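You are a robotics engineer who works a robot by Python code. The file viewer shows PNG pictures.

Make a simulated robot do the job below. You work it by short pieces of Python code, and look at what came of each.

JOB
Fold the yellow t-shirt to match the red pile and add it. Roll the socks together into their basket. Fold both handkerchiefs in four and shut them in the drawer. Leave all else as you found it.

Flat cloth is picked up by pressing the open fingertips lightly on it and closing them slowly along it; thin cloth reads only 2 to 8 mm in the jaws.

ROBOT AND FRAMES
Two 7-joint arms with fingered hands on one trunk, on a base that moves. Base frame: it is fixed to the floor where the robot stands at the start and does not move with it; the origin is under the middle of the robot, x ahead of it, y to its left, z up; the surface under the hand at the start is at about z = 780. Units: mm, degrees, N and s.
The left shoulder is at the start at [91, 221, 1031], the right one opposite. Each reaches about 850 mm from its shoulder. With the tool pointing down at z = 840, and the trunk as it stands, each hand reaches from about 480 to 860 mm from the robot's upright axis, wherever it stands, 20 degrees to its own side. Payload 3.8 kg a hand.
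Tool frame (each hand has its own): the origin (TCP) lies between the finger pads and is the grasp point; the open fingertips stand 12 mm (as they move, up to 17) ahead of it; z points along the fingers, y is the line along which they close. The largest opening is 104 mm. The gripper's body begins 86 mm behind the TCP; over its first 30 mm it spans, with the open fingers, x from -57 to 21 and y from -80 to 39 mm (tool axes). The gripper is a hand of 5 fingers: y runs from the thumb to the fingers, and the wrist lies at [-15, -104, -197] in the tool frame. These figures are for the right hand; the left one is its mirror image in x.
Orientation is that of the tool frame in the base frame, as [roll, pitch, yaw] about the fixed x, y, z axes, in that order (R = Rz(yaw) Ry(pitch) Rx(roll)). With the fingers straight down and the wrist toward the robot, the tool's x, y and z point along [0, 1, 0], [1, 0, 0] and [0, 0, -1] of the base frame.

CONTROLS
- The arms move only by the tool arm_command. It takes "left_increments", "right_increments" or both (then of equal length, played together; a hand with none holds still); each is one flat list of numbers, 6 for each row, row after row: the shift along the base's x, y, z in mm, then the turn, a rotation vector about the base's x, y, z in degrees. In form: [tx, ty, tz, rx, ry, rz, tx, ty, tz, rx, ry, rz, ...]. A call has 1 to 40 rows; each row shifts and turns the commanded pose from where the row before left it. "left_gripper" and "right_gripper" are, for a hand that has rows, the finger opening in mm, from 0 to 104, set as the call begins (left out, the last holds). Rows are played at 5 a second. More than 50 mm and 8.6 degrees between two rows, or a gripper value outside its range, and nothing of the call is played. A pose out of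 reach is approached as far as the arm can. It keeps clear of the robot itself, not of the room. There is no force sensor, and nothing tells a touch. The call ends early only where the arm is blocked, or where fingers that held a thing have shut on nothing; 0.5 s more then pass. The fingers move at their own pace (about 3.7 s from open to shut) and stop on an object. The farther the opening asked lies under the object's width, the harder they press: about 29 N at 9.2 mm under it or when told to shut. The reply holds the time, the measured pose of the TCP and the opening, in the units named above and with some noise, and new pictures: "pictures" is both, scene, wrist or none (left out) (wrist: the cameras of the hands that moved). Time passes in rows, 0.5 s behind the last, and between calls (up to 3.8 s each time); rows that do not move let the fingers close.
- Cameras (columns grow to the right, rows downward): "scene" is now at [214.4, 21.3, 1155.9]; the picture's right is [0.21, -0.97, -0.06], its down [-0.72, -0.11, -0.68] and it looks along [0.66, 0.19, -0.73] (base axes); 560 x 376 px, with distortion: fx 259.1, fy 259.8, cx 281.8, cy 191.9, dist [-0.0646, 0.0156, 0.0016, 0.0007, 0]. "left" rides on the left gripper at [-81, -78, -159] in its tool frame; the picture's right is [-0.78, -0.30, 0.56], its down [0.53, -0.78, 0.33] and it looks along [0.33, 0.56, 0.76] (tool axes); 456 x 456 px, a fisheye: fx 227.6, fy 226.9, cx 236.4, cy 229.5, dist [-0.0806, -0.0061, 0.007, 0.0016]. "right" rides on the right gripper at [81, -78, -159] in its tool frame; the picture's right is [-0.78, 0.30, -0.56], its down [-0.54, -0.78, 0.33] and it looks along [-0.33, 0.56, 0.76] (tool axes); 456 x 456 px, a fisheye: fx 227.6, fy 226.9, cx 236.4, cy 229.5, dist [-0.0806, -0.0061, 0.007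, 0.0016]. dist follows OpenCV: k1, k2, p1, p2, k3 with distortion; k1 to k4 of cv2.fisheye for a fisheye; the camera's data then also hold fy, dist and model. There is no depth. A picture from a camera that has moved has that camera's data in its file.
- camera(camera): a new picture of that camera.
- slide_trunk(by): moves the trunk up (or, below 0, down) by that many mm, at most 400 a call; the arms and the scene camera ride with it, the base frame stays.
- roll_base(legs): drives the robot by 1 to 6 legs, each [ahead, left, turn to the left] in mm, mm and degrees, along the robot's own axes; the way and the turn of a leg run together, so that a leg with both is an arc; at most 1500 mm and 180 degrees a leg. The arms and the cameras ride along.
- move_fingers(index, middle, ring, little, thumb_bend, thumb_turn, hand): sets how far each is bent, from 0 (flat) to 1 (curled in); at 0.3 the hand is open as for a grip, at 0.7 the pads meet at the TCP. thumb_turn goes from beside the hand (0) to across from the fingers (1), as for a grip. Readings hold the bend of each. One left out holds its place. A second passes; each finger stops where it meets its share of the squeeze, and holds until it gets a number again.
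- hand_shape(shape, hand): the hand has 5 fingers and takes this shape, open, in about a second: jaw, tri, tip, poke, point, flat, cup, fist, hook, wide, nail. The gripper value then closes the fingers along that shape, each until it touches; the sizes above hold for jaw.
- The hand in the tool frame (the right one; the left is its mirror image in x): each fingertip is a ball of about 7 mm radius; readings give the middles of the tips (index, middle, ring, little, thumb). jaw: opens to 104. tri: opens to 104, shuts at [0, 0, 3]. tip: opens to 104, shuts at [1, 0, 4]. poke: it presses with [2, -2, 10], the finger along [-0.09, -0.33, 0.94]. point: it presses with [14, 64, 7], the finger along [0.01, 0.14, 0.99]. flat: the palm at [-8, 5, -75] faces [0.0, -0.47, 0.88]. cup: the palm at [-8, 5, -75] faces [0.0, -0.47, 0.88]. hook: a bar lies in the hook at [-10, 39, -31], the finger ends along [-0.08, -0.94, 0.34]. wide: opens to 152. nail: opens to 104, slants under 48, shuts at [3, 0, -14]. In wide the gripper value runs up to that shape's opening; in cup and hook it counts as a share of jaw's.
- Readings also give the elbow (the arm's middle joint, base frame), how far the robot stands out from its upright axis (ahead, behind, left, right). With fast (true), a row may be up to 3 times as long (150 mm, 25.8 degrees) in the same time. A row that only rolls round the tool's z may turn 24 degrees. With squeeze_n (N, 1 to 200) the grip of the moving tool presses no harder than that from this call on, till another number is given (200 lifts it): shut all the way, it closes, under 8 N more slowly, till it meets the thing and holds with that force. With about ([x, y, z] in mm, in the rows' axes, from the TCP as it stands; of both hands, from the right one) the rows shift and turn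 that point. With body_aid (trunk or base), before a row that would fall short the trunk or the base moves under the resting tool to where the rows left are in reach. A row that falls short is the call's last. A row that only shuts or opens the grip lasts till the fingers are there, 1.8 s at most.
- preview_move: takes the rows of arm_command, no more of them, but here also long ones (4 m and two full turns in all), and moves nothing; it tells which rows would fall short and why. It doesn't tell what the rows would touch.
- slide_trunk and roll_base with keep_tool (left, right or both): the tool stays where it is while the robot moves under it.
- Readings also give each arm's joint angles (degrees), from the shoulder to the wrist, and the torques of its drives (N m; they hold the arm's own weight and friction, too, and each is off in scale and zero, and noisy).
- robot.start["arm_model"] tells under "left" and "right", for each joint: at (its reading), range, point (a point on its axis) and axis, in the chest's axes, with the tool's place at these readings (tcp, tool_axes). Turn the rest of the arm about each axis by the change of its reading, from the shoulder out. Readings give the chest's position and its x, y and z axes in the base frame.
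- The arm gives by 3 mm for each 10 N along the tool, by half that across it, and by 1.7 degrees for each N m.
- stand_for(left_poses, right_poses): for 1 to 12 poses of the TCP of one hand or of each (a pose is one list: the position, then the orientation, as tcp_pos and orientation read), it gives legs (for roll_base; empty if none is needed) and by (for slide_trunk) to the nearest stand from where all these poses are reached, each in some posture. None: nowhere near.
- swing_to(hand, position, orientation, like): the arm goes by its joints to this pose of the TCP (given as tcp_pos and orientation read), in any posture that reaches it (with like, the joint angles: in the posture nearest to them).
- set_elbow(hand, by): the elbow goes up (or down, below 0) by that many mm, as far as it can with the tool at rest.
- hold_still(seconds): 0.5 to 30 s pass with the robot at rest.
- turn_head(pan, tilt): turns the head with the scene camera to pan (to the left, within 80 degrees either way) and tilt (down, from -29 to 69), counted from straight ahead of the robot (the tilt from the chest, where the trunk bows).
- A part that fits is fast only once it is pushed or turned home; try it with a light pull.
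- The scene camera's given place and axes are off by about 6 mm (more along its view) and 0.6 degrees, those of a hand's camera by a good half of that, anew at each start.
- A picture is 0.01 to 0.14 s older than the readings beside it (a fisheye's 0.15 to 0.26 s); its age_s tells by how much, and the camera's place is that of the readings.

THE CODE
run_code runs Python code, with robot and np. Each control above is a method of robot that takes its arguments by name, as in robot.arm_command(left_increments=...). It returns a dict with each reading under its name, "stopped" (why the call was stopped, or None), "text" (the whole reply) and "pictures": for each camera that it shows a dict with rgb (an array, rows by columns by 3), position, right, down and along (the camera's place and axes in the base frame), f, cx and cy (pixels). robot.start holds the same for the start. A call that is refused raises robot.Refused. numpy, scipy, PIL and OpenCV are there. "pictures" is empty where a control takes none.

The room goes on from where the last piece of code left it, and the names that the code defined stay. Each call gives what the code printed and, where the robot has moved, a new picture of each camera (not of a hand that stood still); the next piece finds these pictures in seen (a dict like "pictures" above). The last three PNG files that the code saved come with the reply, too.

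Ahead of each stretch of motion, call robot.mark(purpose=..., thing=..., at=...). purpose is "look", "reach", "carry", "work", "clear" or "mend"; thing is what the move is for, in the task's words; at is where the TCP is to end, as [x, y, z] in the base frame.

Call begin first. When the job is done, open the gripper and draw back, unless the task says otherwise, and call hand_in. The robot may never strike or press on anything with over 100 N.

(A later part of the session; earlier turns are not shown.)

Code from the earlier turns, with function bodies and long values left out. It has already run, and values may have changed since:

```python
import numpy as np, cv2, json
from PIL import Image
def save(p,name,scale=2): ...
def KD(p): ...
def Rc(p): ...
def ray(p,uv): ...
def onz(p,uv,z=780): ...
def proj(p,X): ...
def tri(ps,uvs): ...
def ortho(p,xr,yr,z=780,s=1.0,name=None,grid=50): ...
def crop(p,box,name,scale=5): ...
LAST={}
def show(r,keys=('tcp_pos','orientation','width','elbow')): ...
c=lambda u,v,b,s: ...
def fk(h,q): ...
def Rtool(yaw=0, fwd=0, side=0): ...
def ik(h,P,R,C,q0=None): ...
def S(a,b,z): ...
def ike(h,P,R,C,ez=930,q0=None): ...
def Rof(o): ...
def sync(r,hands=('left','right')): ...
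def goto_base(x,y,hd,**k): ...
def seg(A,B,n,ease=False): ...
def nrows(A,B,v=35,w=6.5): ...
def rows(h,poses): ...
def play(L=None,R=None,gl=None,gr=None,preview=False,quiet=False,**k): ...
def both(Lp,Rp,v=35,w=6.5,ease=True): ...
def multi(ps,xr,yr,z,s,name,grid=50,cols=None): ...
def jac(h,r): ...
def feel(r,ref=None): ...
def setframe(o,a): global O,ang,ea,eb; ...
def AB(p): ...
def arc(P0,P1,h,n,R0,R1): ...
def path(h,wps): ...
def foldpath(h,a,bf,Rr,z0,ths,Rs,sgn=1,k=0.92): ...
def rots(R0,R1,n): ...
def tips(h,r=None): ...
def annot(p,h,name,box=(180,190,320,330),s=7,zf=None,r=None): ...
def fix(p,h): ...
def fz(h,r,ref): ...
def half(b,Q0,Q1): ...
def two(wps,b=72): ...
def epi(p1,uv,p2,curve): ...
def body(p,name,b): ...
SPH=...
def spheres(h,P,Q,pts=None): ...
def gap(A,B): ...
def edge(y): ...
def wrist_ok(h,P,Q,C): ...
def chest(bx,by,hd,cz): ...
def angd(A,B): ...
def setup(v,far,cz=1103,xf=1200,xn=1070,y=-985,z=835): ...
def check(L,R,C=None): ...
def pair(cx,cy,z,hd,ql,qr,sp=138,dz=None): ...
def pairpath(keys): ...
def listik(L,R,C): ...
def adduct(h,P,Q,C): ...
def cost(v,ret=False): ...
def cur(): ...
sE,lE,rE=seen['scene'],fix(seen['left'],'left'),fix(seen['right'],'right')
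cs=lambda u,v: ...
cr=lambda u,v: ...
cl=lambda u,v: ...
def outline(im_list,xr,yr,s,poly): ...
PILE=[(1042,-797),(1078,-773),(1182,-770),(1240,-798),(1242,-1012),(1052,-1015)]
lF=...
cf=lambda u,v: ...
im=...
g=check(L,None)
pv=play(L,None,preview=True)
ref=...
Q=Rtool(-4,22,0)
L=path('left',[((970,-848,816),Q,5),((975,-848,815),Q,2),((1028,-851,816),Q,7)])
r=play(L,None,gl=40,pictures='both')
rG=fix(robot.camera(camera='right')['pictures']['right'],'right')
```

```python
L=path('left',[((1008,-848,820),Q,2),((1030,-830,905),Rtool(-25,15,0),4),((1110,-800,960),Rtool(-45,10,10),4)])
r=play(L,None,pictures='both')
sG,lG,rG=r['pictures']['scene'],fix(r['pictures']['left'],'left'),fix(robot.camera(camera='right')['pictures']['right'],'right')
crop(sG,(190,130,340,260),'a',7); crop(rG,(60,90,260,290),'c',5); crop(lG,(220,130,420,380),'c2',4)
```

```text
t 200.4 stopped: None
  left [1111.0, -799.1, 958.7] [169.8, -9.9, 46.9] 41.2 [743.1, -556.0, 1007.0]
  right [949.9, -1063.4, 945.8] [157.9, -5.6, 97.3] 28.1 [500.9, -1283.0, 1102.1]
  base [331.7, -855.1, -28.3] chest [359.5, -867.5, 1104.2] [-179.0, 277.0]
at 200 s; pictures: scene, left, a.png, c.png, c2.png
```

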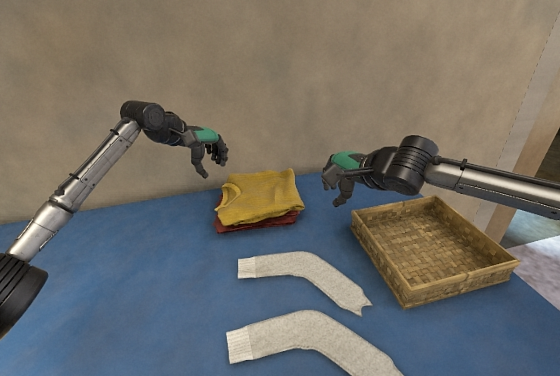

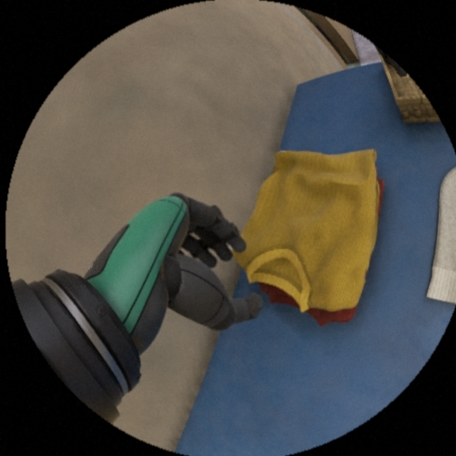

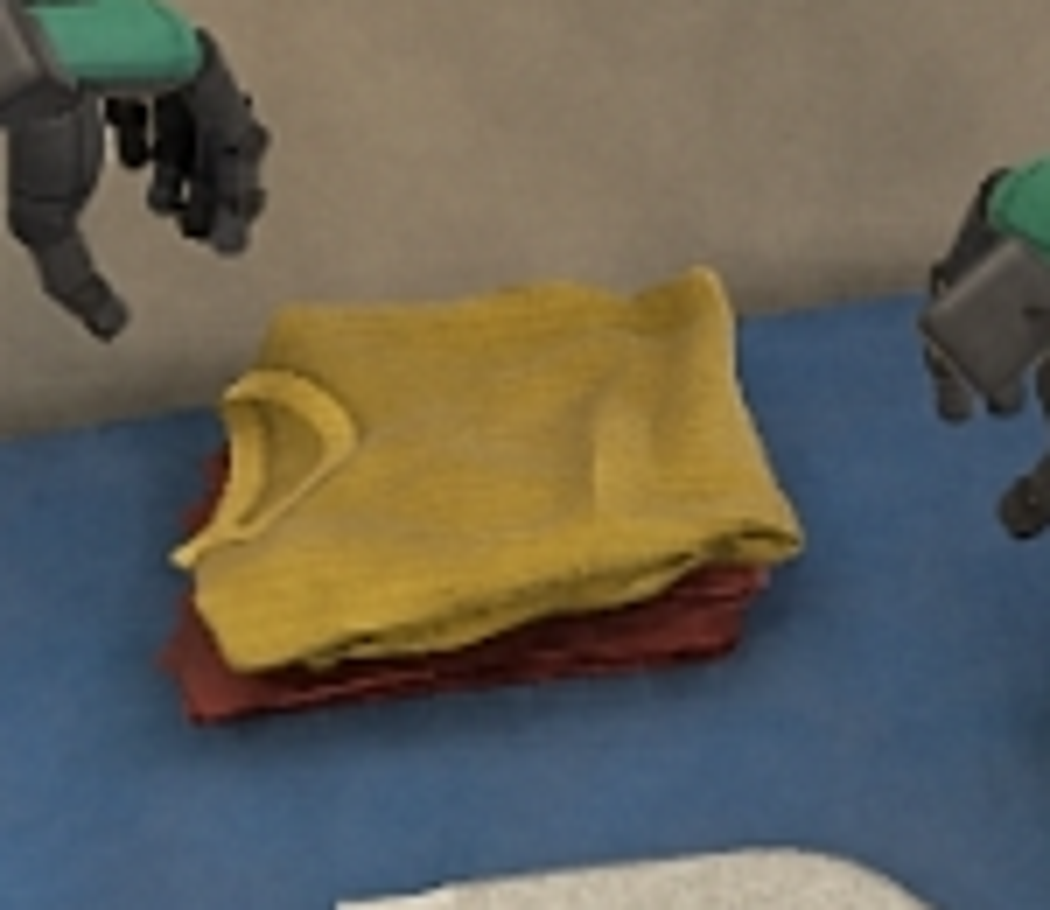

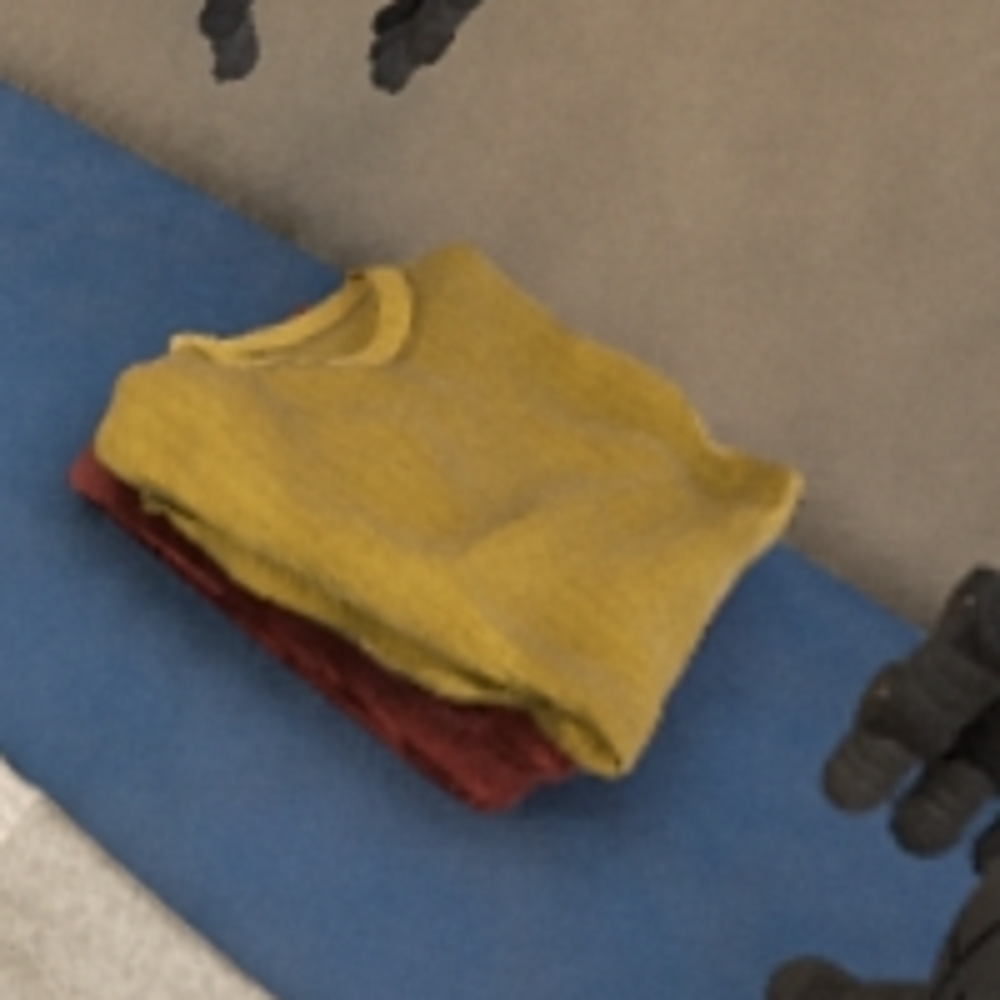

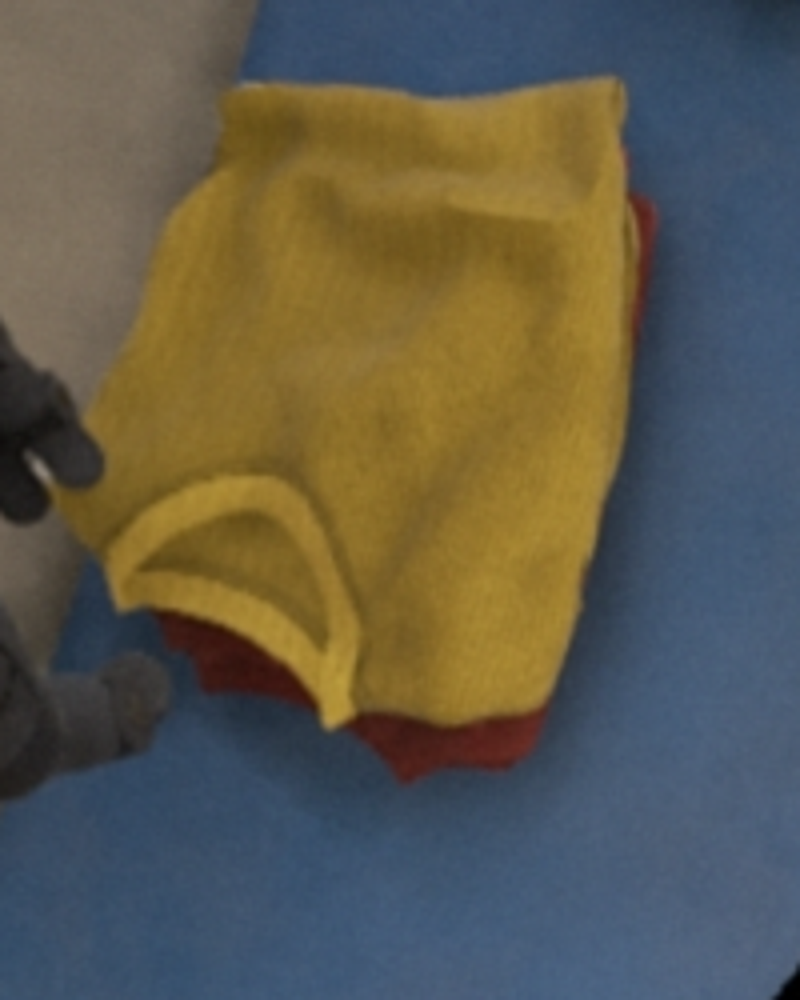

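```python
cs=lambda u,v:c(u,v,(190,130),7); cr=lambda u,v:c(u,v,(60,90),5); cl=lambda u,v:c(u,v,(220,130),4)
for nm,a,b,d in[('near shoulder',(237,668),(95,452),(545,705)),('far shoulder',(280,310),(455,243),(48,485)),('far fold',(708,268),(800,472),(225,92)),('near fold',(803,545),(625,772),(620,78)),('tip near',(172,558),(172,338),(335,728)),('tip far',(222,400),(350,277),(120,610)),('hem near',(325,668),(150,510),(582,605)),('red corner',(195,722),(70,480),(525,768))]:
    X,e=tri([sG,rG,lG],[cs(*a),cr(*b),cl(*d)]); print(nm,X.round(),e)
```

```text
near shoulder [1051. -807.  820.] [3.1, 1.1, 3.7]
far shoulder [1273. -825.  852.] [2.2, 2.2, 2.3]
far fold [ 1254. -1025.   854.] [2.9, 2.9, 1.4]
near fold [ 1064. -1027.   830.] [1.9, 2.0, 0.9]
tip near [1120. -779.  826.] [3.0, 1.6, 4.4]
tip far [1241. -791.  823.] [5.9, 0.2, 5.9]
hem near [1052. -839.  814.] [2.8, 1.5, 3.2]
red corner [1061. -785.  789.] [2.4, 2.4, 4.6]
at 200 s; pictures: none, as the robot has not moved
```

```python
robot.mark(purpose='mend',thing='yellow t-shirt, square it on the pile',at=[1195,-845,812])
r=robot.hand_shape(shape='flat',hand='right'); show(r); print(r['right_fingertips'],r['right_bend'])
r=robot.move_fingers(index=0.36,middle=0.36,ring=0.36,little=0.36,thumb_bend=0.1,thumb_turn=0.0,hand='left'); show(r); print(r['left_fingertips'],r['left_bend'])
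```

```text
t 201.3 stopped: None
  left [1110.9, -799.1, 958.7] [169.8, -9.9, 46.9] 41.2 [743.0, -555.0, 1007.1]
  right [950.0, -1063.4, 945.9] [157.9, -5.6, 97.3] 96.0 [500.9, -1283.0, 1102.1]
  base [331.7, -855.1, -28.3] chest [359.5, -867.5, 1104.2] [-179.0, 277.0]
[[11.7, 93.5, -22.4], [-11.6, 104.8, -18.1], [-32.6, 91.8, -17.1], [-54.5, 71.9, -32.5], [46.1, 54.3, -46.2]] [0.02, 0.01, 0.05, 0.07, 0.34, 0.13]
t 202.6 stopped: None
  left [1110.9, -799.1, 958.7] [169.8, -9.9, 46.9] 119.2 [743.0, -555.0, 1007.1]
  right [949.9, -1063.5, 945.8] [157.9, -5.6, 97.3] 0.0 [500.9, -1283.0, 1102.1]
  base [331.7, -855.1, -28.3] chest [359.5, -867.5, 1104.2] [-179.0, 277.0]
[[-5.6, 50.2, 4.1], [10.2, 51.0, 3.9], [26.6, 51.6, 0.4], [41.6, 49.2, -13.8], [-54.1, -71.9, -17.4]] [0.36, 0.36, 0.36, 0.39, 0.17, 0.62]
at 203 s; pictures: scene, right, left
```

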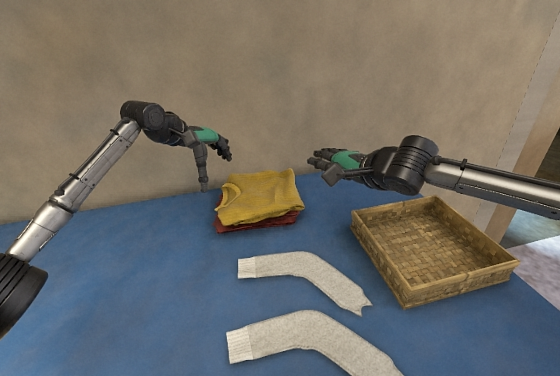

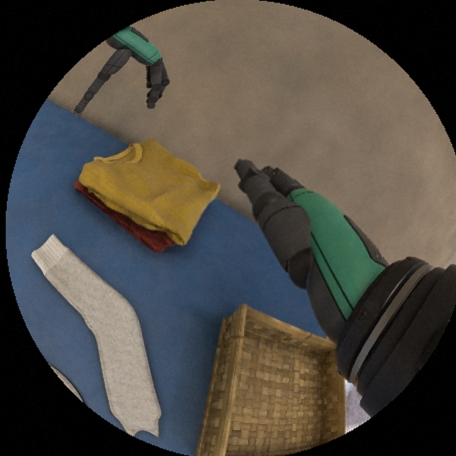

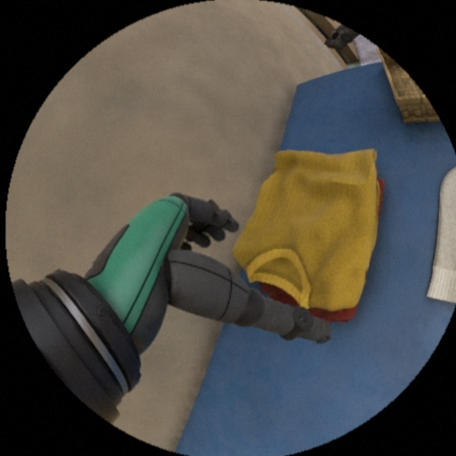

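```python
ps=robot.camera(camera='scene'); pl=robot.camera(camera='left'); pr=robot.camera(camera='right')
print(ps['text'][:3000])
save(ps['pictures']['scene'],'s.png');save(pl['pictures']['left'],'l.png');save(pr['pictures']['right'],'r.png')
```

```text
taken
at 203 s; pictures: s.png.png, l.png.png, r.png.png
```

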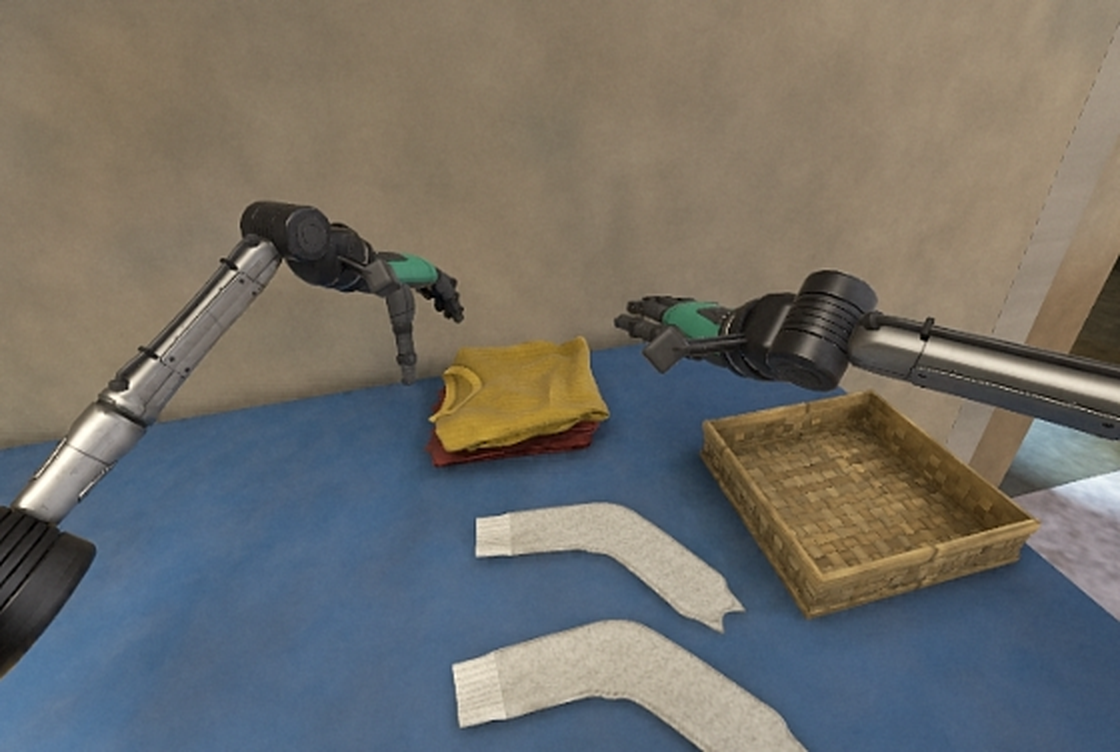

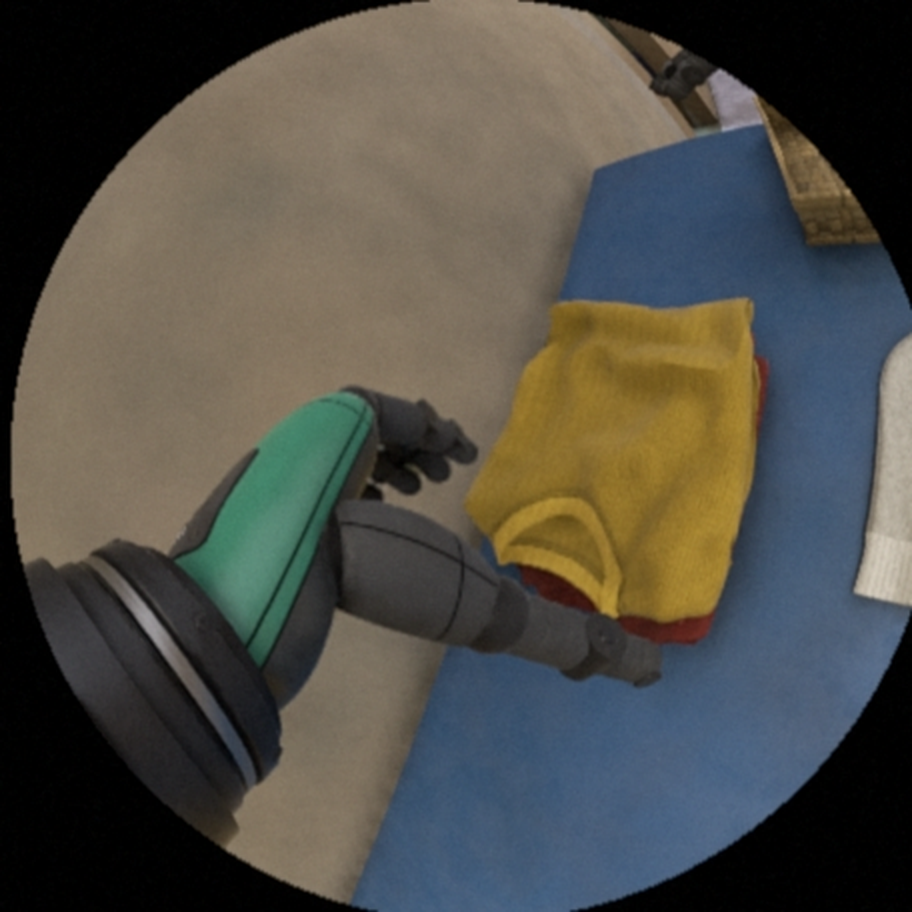

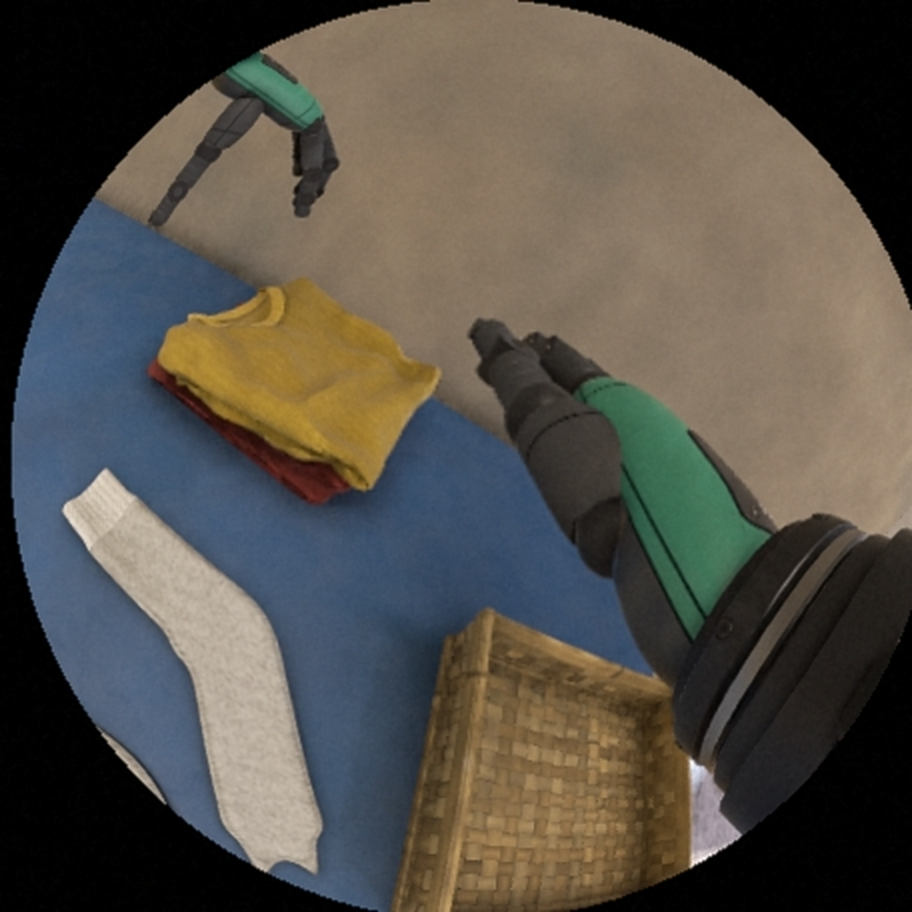

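```python
robot.mark(purpose='mend',thing='yellow t-shirt',at=[1270,-845,830])
r=robot.move_fingers(thumb_bend=0.7,thumb_turn=0.0,hand='left'); show(r)
print(r['left_bend'],r['left_fingertips'],r['right_bend'],r['right_fingertips'])
print(PILE, SPH)
```

```text
t 203.9 stopped: None
  left [1110.9, -799.1, 958.7] [169.8, -9.9, 46.9] 82.4 [743.0, -555.0, 1007.1]
  right [949.9, -1063.4, 945.8] [157.9, -5.6, 97.3] 0.0 [500.9, -1283.0, 1102.1]
  base [331.7, -855.1, -28.3] chest [359.5, -867.5, 1104.2] [-179.0, 277.0]
[0.36, 0.36, 0.36, 0.35, 0.74, 0.25] [[-5.6, 50.2, 4.1], [10.2, 51.0, 3.9], [26.6, 51.6, 0.4], [43.8, 51.7, -17.1], [-80.9, 3.4, -34.6]] [0.0, 0.0, 0.0, 0.01, 0.7, 0.0] [[12.1, 96.1, -24.9], [-11.2, 106.3, -20.3], [-32.8, 97.1, -23.9], [-54.9, 75.3, -35.9], [41.2, 56.9, -46.9]]
[(1042, -797), (1078, -773), (1182, -770), (1240, -798), (1242, -1012), (1052, -1015)] [[ -15.   12.  -15.   26.]
 [ -15.   25.  -55.   35.]
 [ -15.  -10.  -95.   45.]
 [   0.  -32.  -40.   22.]
 [ -15.  -62. -140.   42.]
 [ -15. -104. -197.   55.]
 [  81.  -78. -159.   32.]
 [  42.  -82. -168.   16.]]
at 204 s; pictures: scene, left
```

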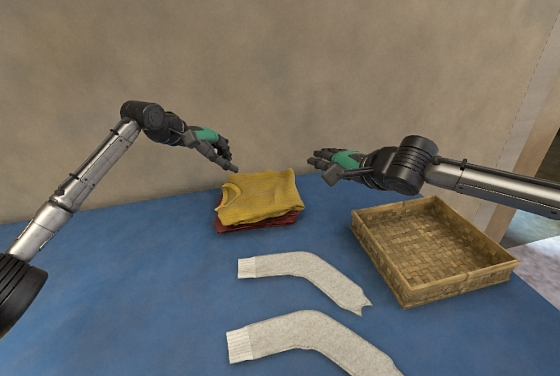

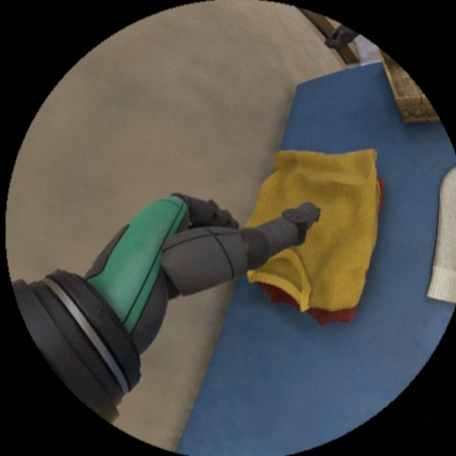

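```python
PL=fix(pl['pictures']['left'],'left');PR=fix(pr['pictures']['right'],'right');PS=ps['pictures']['scene']
print('far shoulder',tri([PL,PR],[[233.5,252.5],[151.5,139.5]]))
print('far fold',tri([PL,PR],[[276,153],[220,185]]))
print('near fold',tri([PL,PR],[[376,149],[185,244]]))
print('wall',onz(PL,[[297,85],[280,150],[222,325],[190,410]]).round(), onz(PR,[[48,99],[120,140],[230,205]]).round())
C=(np.array(LAST['chest position']),np.array(LAST['chest axes']).T)
def at_tip(tip,Q,tl): return np.array(tip,float)-Q@np.array(tl,float)
for yaw,fw in [(-14,20),(-20,15),(-10,20),(-20,25)]:
    Q=Rtool(yaw,fw,0); P=at_tip([1288,-848,824],Q,[10,51,4]); q,e,pts=ik('left',P,Q,C,LAST['left_joint angles'])
    print('L',yaw,fw,P.round(),q.round(),round(e),round(wrist_ok('left',P,Q,C)),pts[3].round())
for yaw,fw in [(5,3),(15,3),(25,3),(15,10),(25,10)]:
    Q=Rtool(yaw,fw,0); P=at_tip([1037,-875,824],Q,[-11,106,-20]); q,e,pts=ik('right',P,Q,C,LAST['right_joint angles'])
    print('R',yaw,fw,P.round(),q.round(),round(e),round(wrist_ok('right',P,Q,C)),round(adduct('right',P,Q,C)),pts[3].round())
```

```text
far shoulder (array([1279.48244145, -824.40923155,  845.03957622]), [0.6, 0.6])
far fold (array([ 1255.7019224 , -1024.82506218,   852.93078053]), [1.8, 1.8])
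near fold (array([ 1060.86352174, -1024.9960228 ,   832.97962902]), [2.0, 2.0])
wall [[ 1357. -1398.   780.]
 [ 1333. -1099.   780.]
 [ 1312.  -675.   780.]
 [ 1298.  -410.   780.]] [[ 1283.  -305.   780.]
 [ 1309.  -720.   780.]
 [ 1343. -1082.   780.]]
L -14 20 [1238. -846.  810.] [ 70.  30. -31.  38.  30. -34.  14.] 0 9 [ 769. -688.  981.]
L -20 15 [1237. -840.  815.] [ 78.  28. -33.  25.  47. -36.  -7.] 0 -3 [ 780. -704. 1012.]
L -10 20 [1238. -849.  810.] [ 70.  29. -32.  38.  22. -36.  23.] 0 10 [ 768. -694.  980.]
L -20 25 [1240. -841.  806.] [ 66.  31. -28.  39.  41. -27.  -1.] 0 12 [ 762. -674.  969.]
R 5 3 [ 932. -873.  798.] [  94.  -16. -100.   58.   55.  -52.   56.] 0 45 21 [  577. -1113.  1053.]
R 15 3 [ 933. -892.  798.] [ 93. -11. -99.  60.  61. -46.  41.] 0 49 17 [  573. -1137.  1052.]
R 25 3 [ 937. -909.  798.] [ 91.  -8. -96.  58.  71. -43.  20.] 0 44 14 [  569. -1150.  1043.]
R 15 10 [ 937. -890.  786.] [  92.   -8. -102.   65.   49.  -40.   52.] 0 61 13 [  568. -1151.  1041.]
R 25 10 [ 941. -908.  786.] [  91.   -5. -101.   63.   63.  -33.   30.] 0 55 10 [  564. -1166.  1040.]
at 204 s; pictures: none, as the robot has not moved
```

```python
sync(LAST)
QL=Rtool(-14,20,0); QR=Rtool(18,6,0)
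tl=[10,51,4]; tr=[-11,106,-20]
L=path('left',[(at_tip([1270,-845,905],QL,tl),QL,6),(at_tip([1291,-848,880],QL,tl),QL,2)])
R=path('right',[(at_tip([1010,-895,850],QR,tr),QR,6),(at_tip([1030,-880,827],QR,tr),QR,2)])
check(L,R); r=play(L,R,preview=True)
if 'every row' in r['text']:
    r=play(L,R,pictures='both'); print(r['left_bend'],r['left_fingertips']); print(tips('left').round(),tips('right').round())
```

```text
gaps [180, 160, 137, 124, 124, 116, 99, 83] min elbow z [ 984 1055] ik err 0
every row is in reach
left fingertips at the last pose, as now bent (base frame): [[1286.0, -864.0, 881.0], [1290.0, -848.0, 881.0], [1294.0, -832.0, 885.0], [1292.0, -814.0, 901.0], [1211.0, -923.0, 901.0]]
right fingertips at the last pose, as now bent (base frame): [[1014.0, -861.0, 831.0], [1031.0, -880.0, 827.0], [1028.0, -904.0, 830.0], [1013.0, -932.0, 840.0], [965.0, -846.0, 849.0]]
t 206.0 stopped: None
  left [1240.0, -845.7, 867.1] [160.2, 0.2, 75.8] 98.6 [774.2, -680.1, 995.9]
  right [928.2, -901.4, 796.1] [174.2, 0.1, 108.0] 0.0 [564.0, -1161.1, 1034.9]
  base [331.8, -855.1, -28.3] chest [359.7, -867.4, 1103.9] [-179.0, 277.0]
[0.36, 0.36, 0.36, 0.35, 0.34, 0.17] [[-5.6, 50.2, 4.1], [10.2, 51.0, 3.9], [26.6, 51.6, 0.4], [43.5, 52.1, -16.3], [-93.2, 7.2, -55.1]]
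[[1286. -863.  880.]
 [1290. -848.  881.]
 [1294. -832.  884.]
 [1293. -814.  900.]
 [1206. -933.  922.]] [[1013. -861.  831.]
 [1030. -880.  827.]
 [1028. -903.  830.]
 [1013. -932.  840.]
 [ 965. -846.  848.]]
at 206 s; pictures: scene, right, left
```

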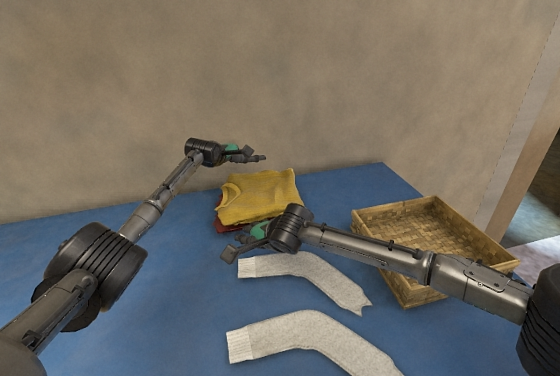

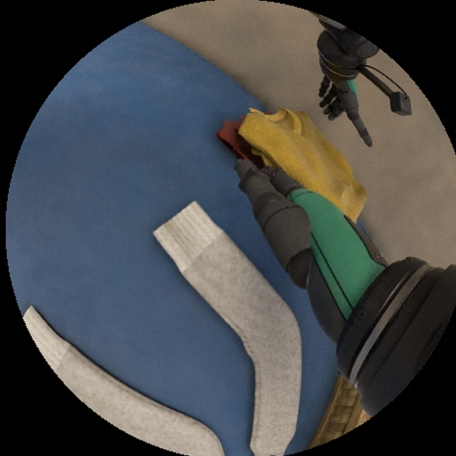

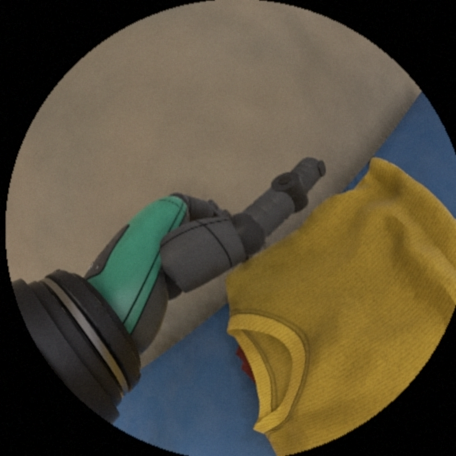

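```python
ref=dict(LAST)
L=path('left',[(at_tip([1294,-848,850],QL,tl),QL,1),(at_tip([1292,-848,827],QL,tl),QL,2),(at_tip([1244,-845,827],QL,tl),QL,5)])
R=path('right',[(at_tip([1036,-876,824],QR,tr),QR,3)])
check(L,R); r=play(L,R,pictures='both'); feel(r,ref); print(tips('left').round())
save(r['pictures']['left'],'l');save(r['pictures']['right'],'r');crop(r['pictures']['scene'],(190,120,340,260),'s',6)
```

```text
gaps [72, 70, 67, 73, 78, 75, 68, 60] min elbow z [ 946 1033] ik err 0
t 208.1 stopped: None
  left [1193.1, -842.8, 814.3] [159.8, 0.1, 76.2] 101.5 [745.1, -632.9, 948.9]
  right [934.4, -897.5, 793.4] [174.0, 0.1, 107.9] 0.0 [563.0, -1151.1, 1022.8]
  base [331.7, -855.1, -28.3] chest [359.3, -867.3, 1104.5] [-179.0, 277.0]
left cmd [1193.8 -842.8  813.3] err [-0.7 -0.   1. ] w 101.5 tipz [  3.5   3.    0.4 -16.3 -59.7] tau [11.58, 3.01, 4.81, 3.73, -0.04, 0.5, -0.02] F~[ 1.  -1.2  1.3]
right cmd [ 934.3 -897.5  793. ] err [ 0.1 -0.   0.4] w 0.0 tipz [-24.9 -20.3 -23.9 -35.9 -46.9] tau [14.33, -1.66, 5.99, 2.24, -0.51, 0.81, 0.0] F~[ 0.5 -0.4  0.8]
[[1241. -861.  829.]
 [1244. -845.  829.]
 [1247. -829.  832.]
 [1246. -811.  848.]
 [1160. -932.  874.]]
at 208 s; pictures: scene, right, left, l.png, r.png, s.png
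```

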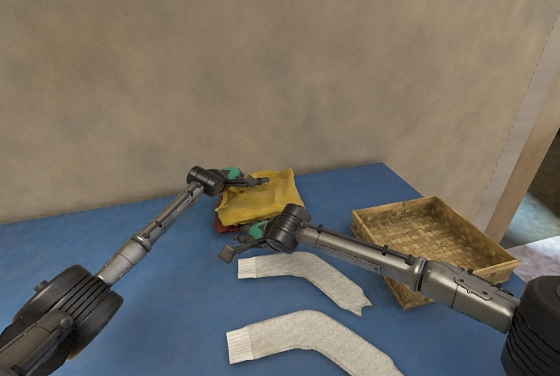

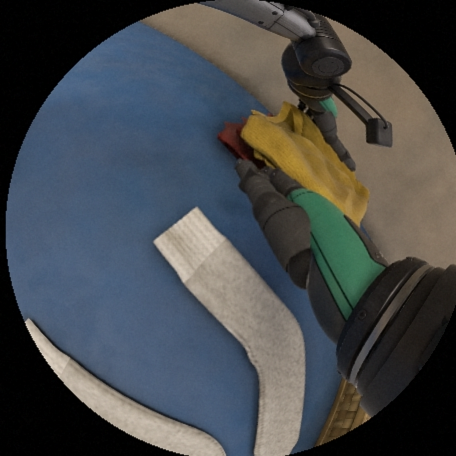

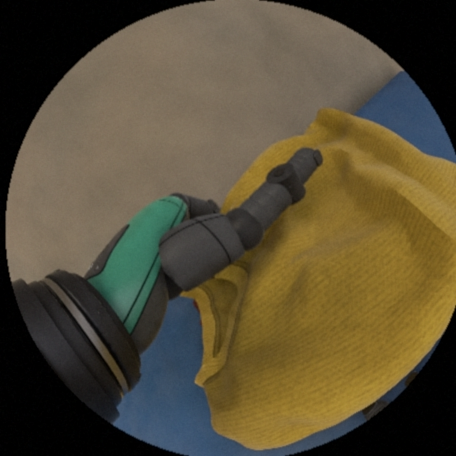

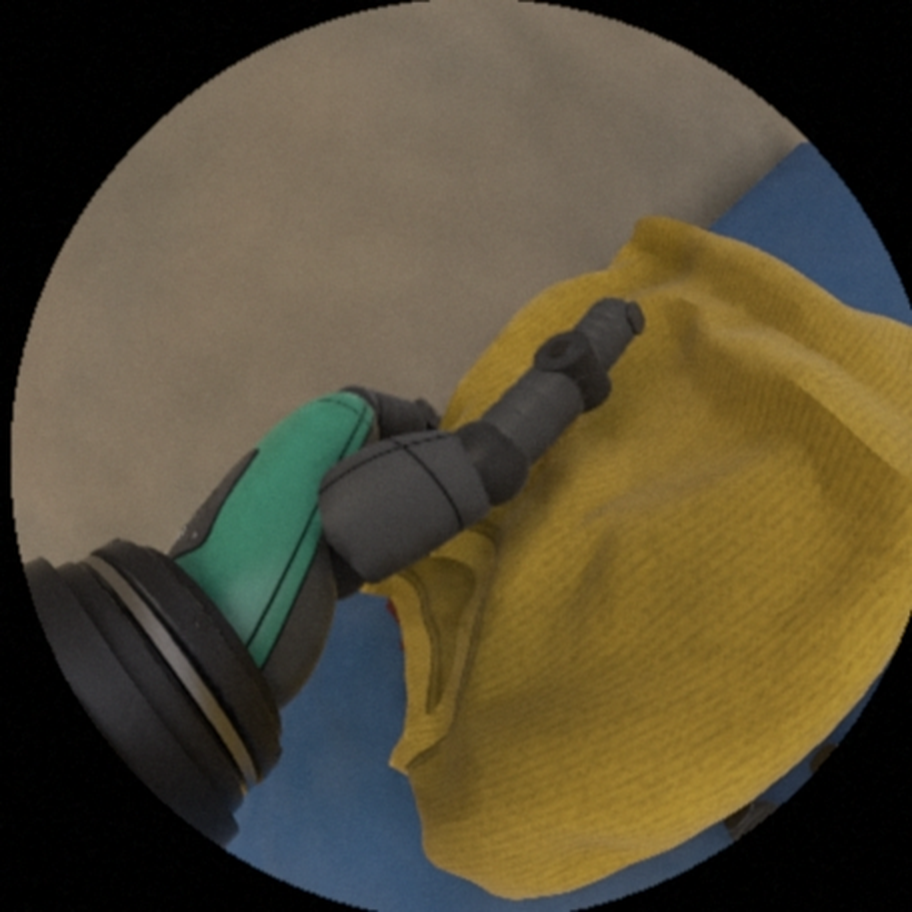

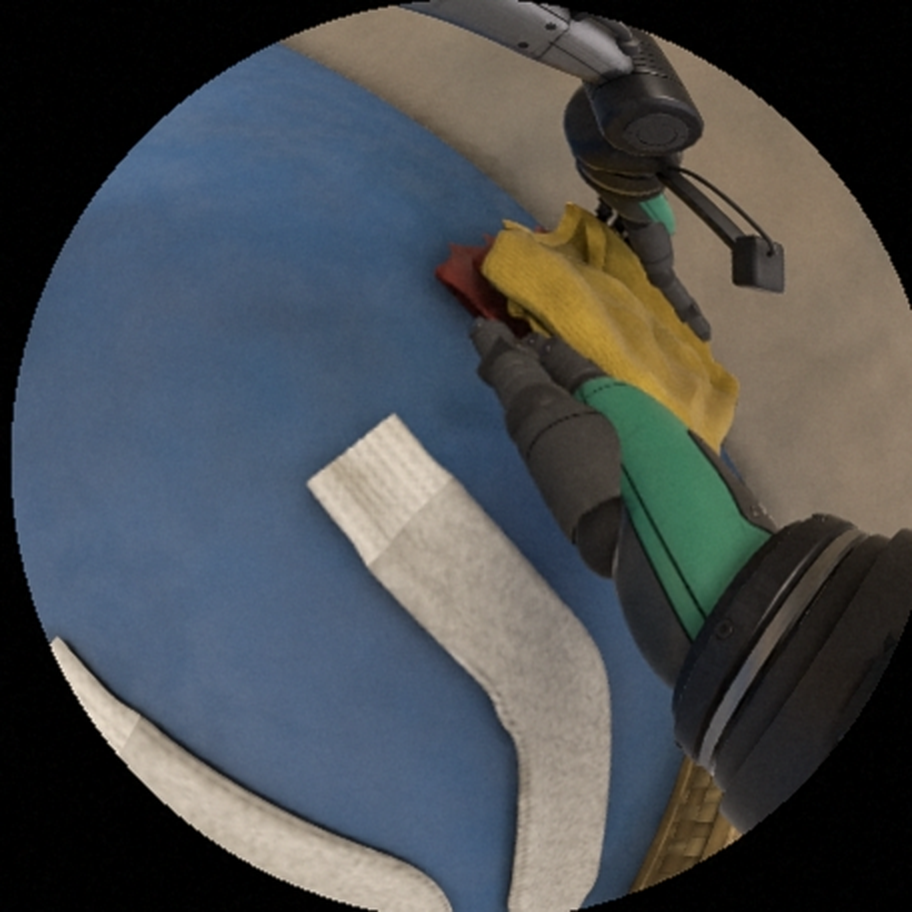

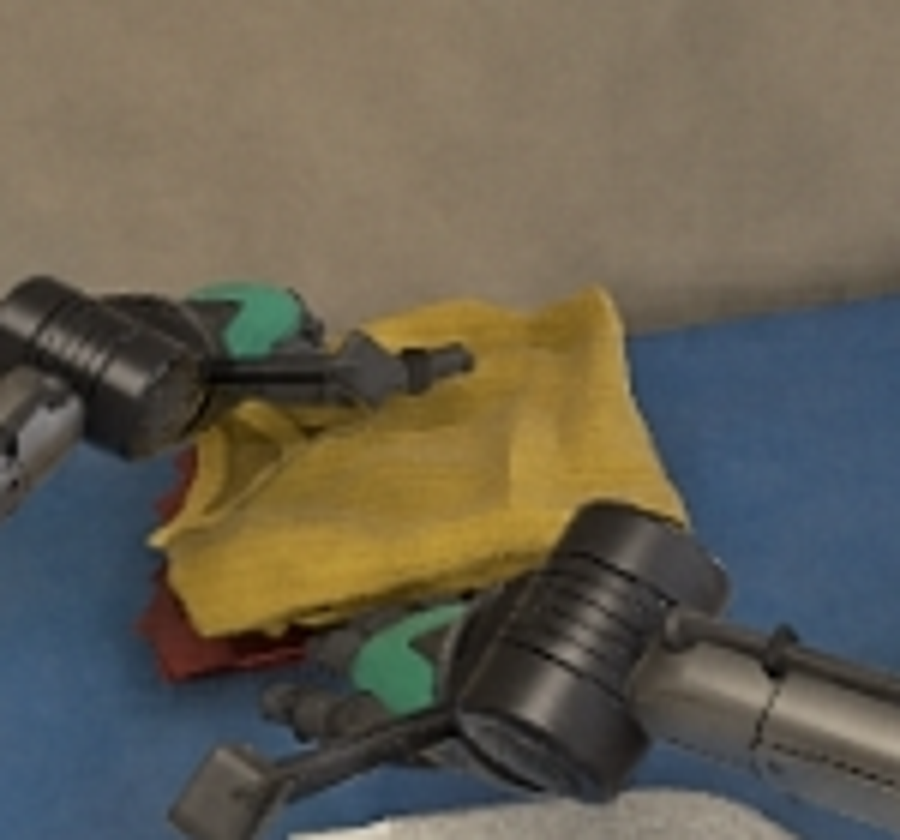

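```python
robot.mark(purpose='clear',thing='yellow t-shirt',at=[1130,-800,950])
L=path('left',[(at_tip([1262,-845,840],QL,tl),QL,2),(at_tip([1266,-843,895],QL,tl),QL,2),([1120,-790,945],Rtool(-35,12,8),4)])
R=path('right',[(at_tip([1015,-885,835],QR,tr),QR,2),([915,-960,860],Rtool(14,12,2),3),([900,-1010,915],Rtool(10,16,4),3)])
check(L,R); r=play(L,R,pictures='both')
save(r['pictures']['left'],'l');save(r['pictures']['right'],'r');crop(r['pictures']['scene'],(190,120,340,260),'s',6)
```

```text
gaps [77, 93, 105, 119, 118, 131, 151, 177] min elbow z [ 955 1024] ik err 0
t 211.1 stopped: None
  left [1119.2, -790.6, 946.5] [168.0, -7.7, 56.3] 102.7 [737.1, -551.0, 999.1]
  right [900.5, -1010.6, 915.5] [164.1, -3.7, 101.0] 0.0 [501.9, -1276.9, 1054.1]
  base [331.7, -855.1, -28.3] chest [359.6, -867.5, 1104.1] [-179.0, 277.0]
at 211 s; pictures: scene, right, left, l.png, r.png, s.png
```

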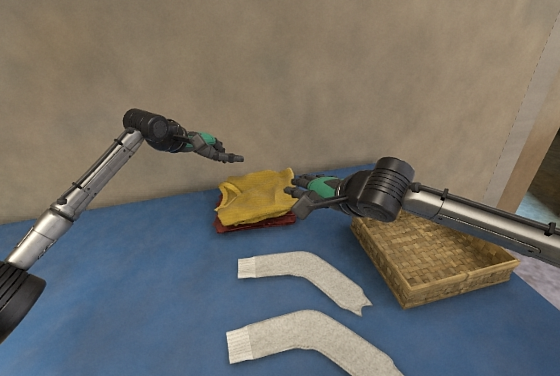

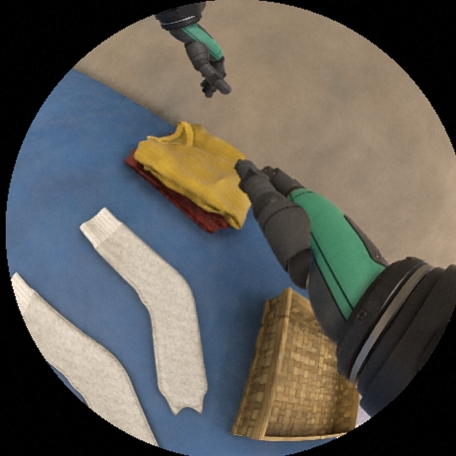

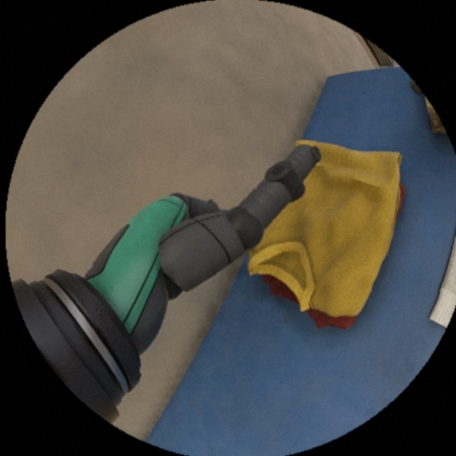

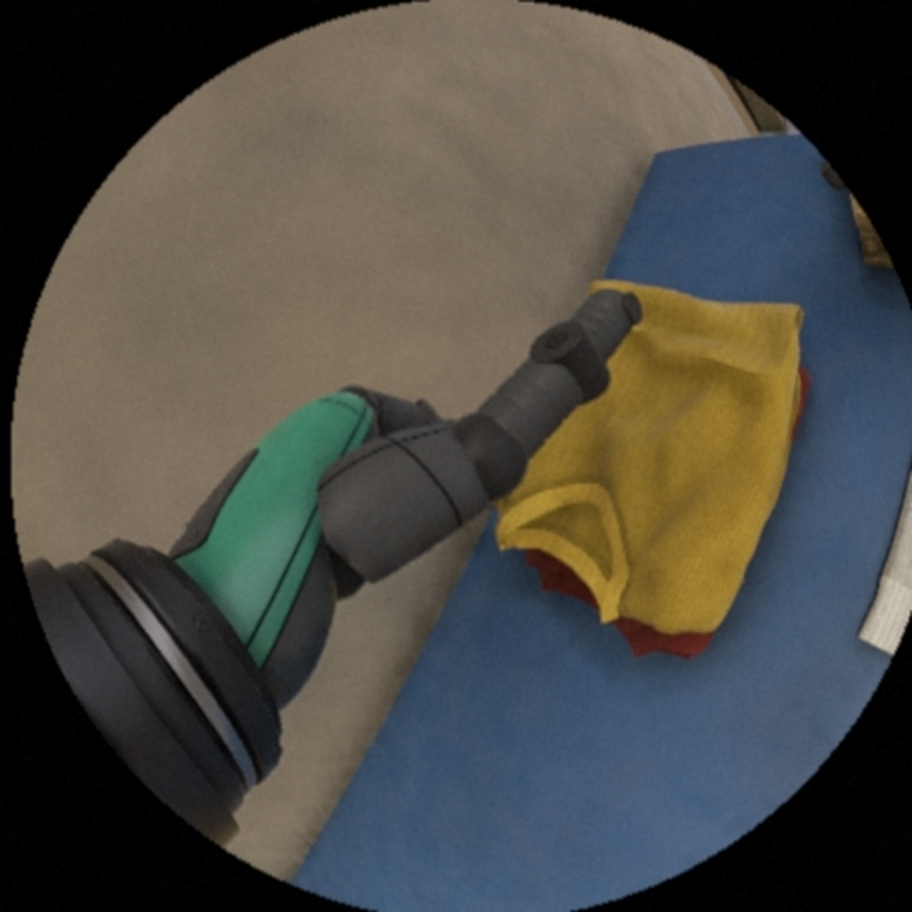

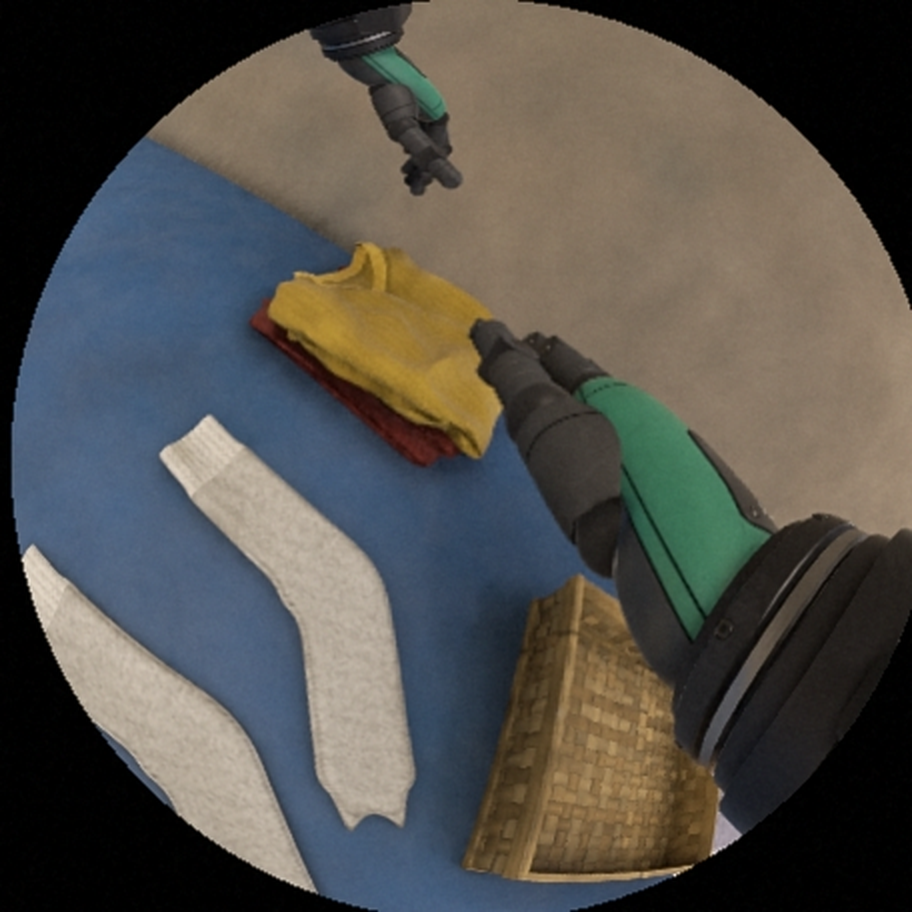

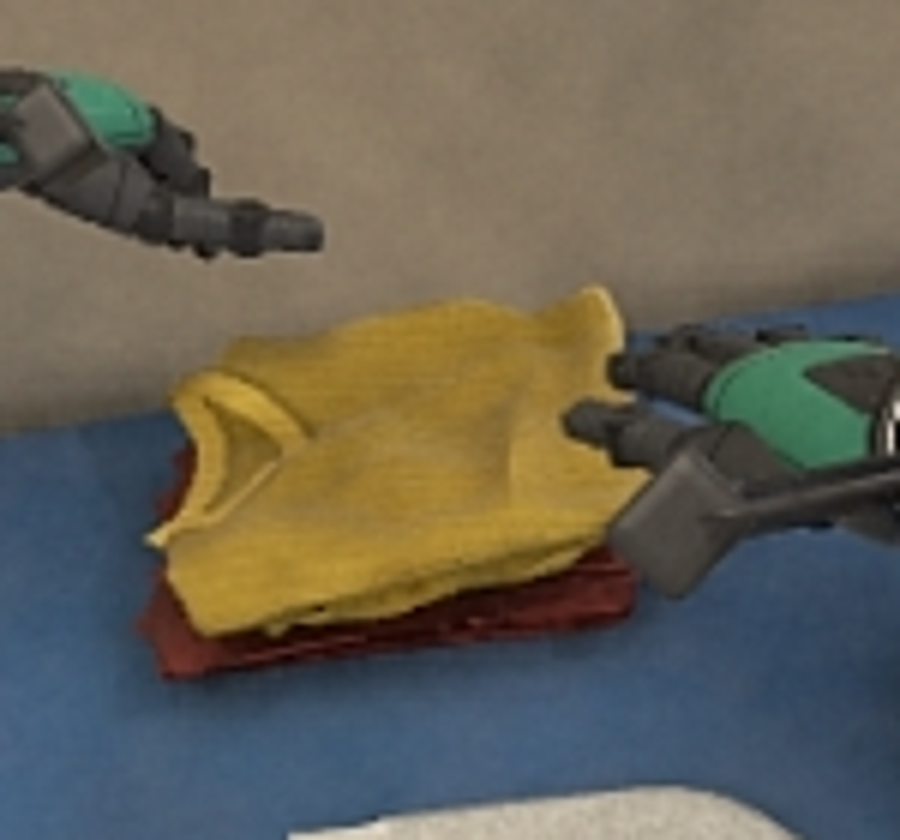

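```python
robot.mark(purpose='reach',thing='socks',at=[900,-1010,915])
r=robot.hand_shape(shape='jaw',hand='left'); r=robot.hand_shape(shape='jaw',hand='right'); show(r)
print(r['left_fingertips'],r['right_fingertips'])
PS=robot.camera(camera='scene')['pictures']['scene']; PL=fix(robot.camera(camera='left')['pictures']['left'],'left'); PR=fix(robot.camera(camera='right')['pictures']['right'],'right')
crop(PL,(220,120,420,340),'l',5);crop(PR,(110,100,280,250),'r',6);crop(PS,(190,120,340,260),'s',6)
```

```text
t 212.9 stopped: None
  left [1119.2, -790.5, 946.5] [167.9, -7.7, 56.4] 99.2 [737.1, -551.0, 999.1]
  right [900.4, -1010.4, 915.4] [164.1, -3.7, 101.0] 100.0 [501.9, -1276.9, 1054.1]
  base [331.7, -855.1, -28.3] chest [359.5, -867.5, 1104.1] [-179.0, 277.0]
[[-5.6, 58.5, 3.0], [11.5, 59.4, 3.9], [27.0, 59.3, 0.0], [42.7, 55.9, -19.5], [0.1, -60.5, 1.9]] [[6.5, 59.5, 2.0], [-10.9, 62.0, 4.5], [-28.1, 61.6, -1.1], [-43.8, 59.0, -21.3], [9.2, -52.8, 4.5]]
at 213 s; pictures: scene, right, left, l.png, r.png, s.png
```

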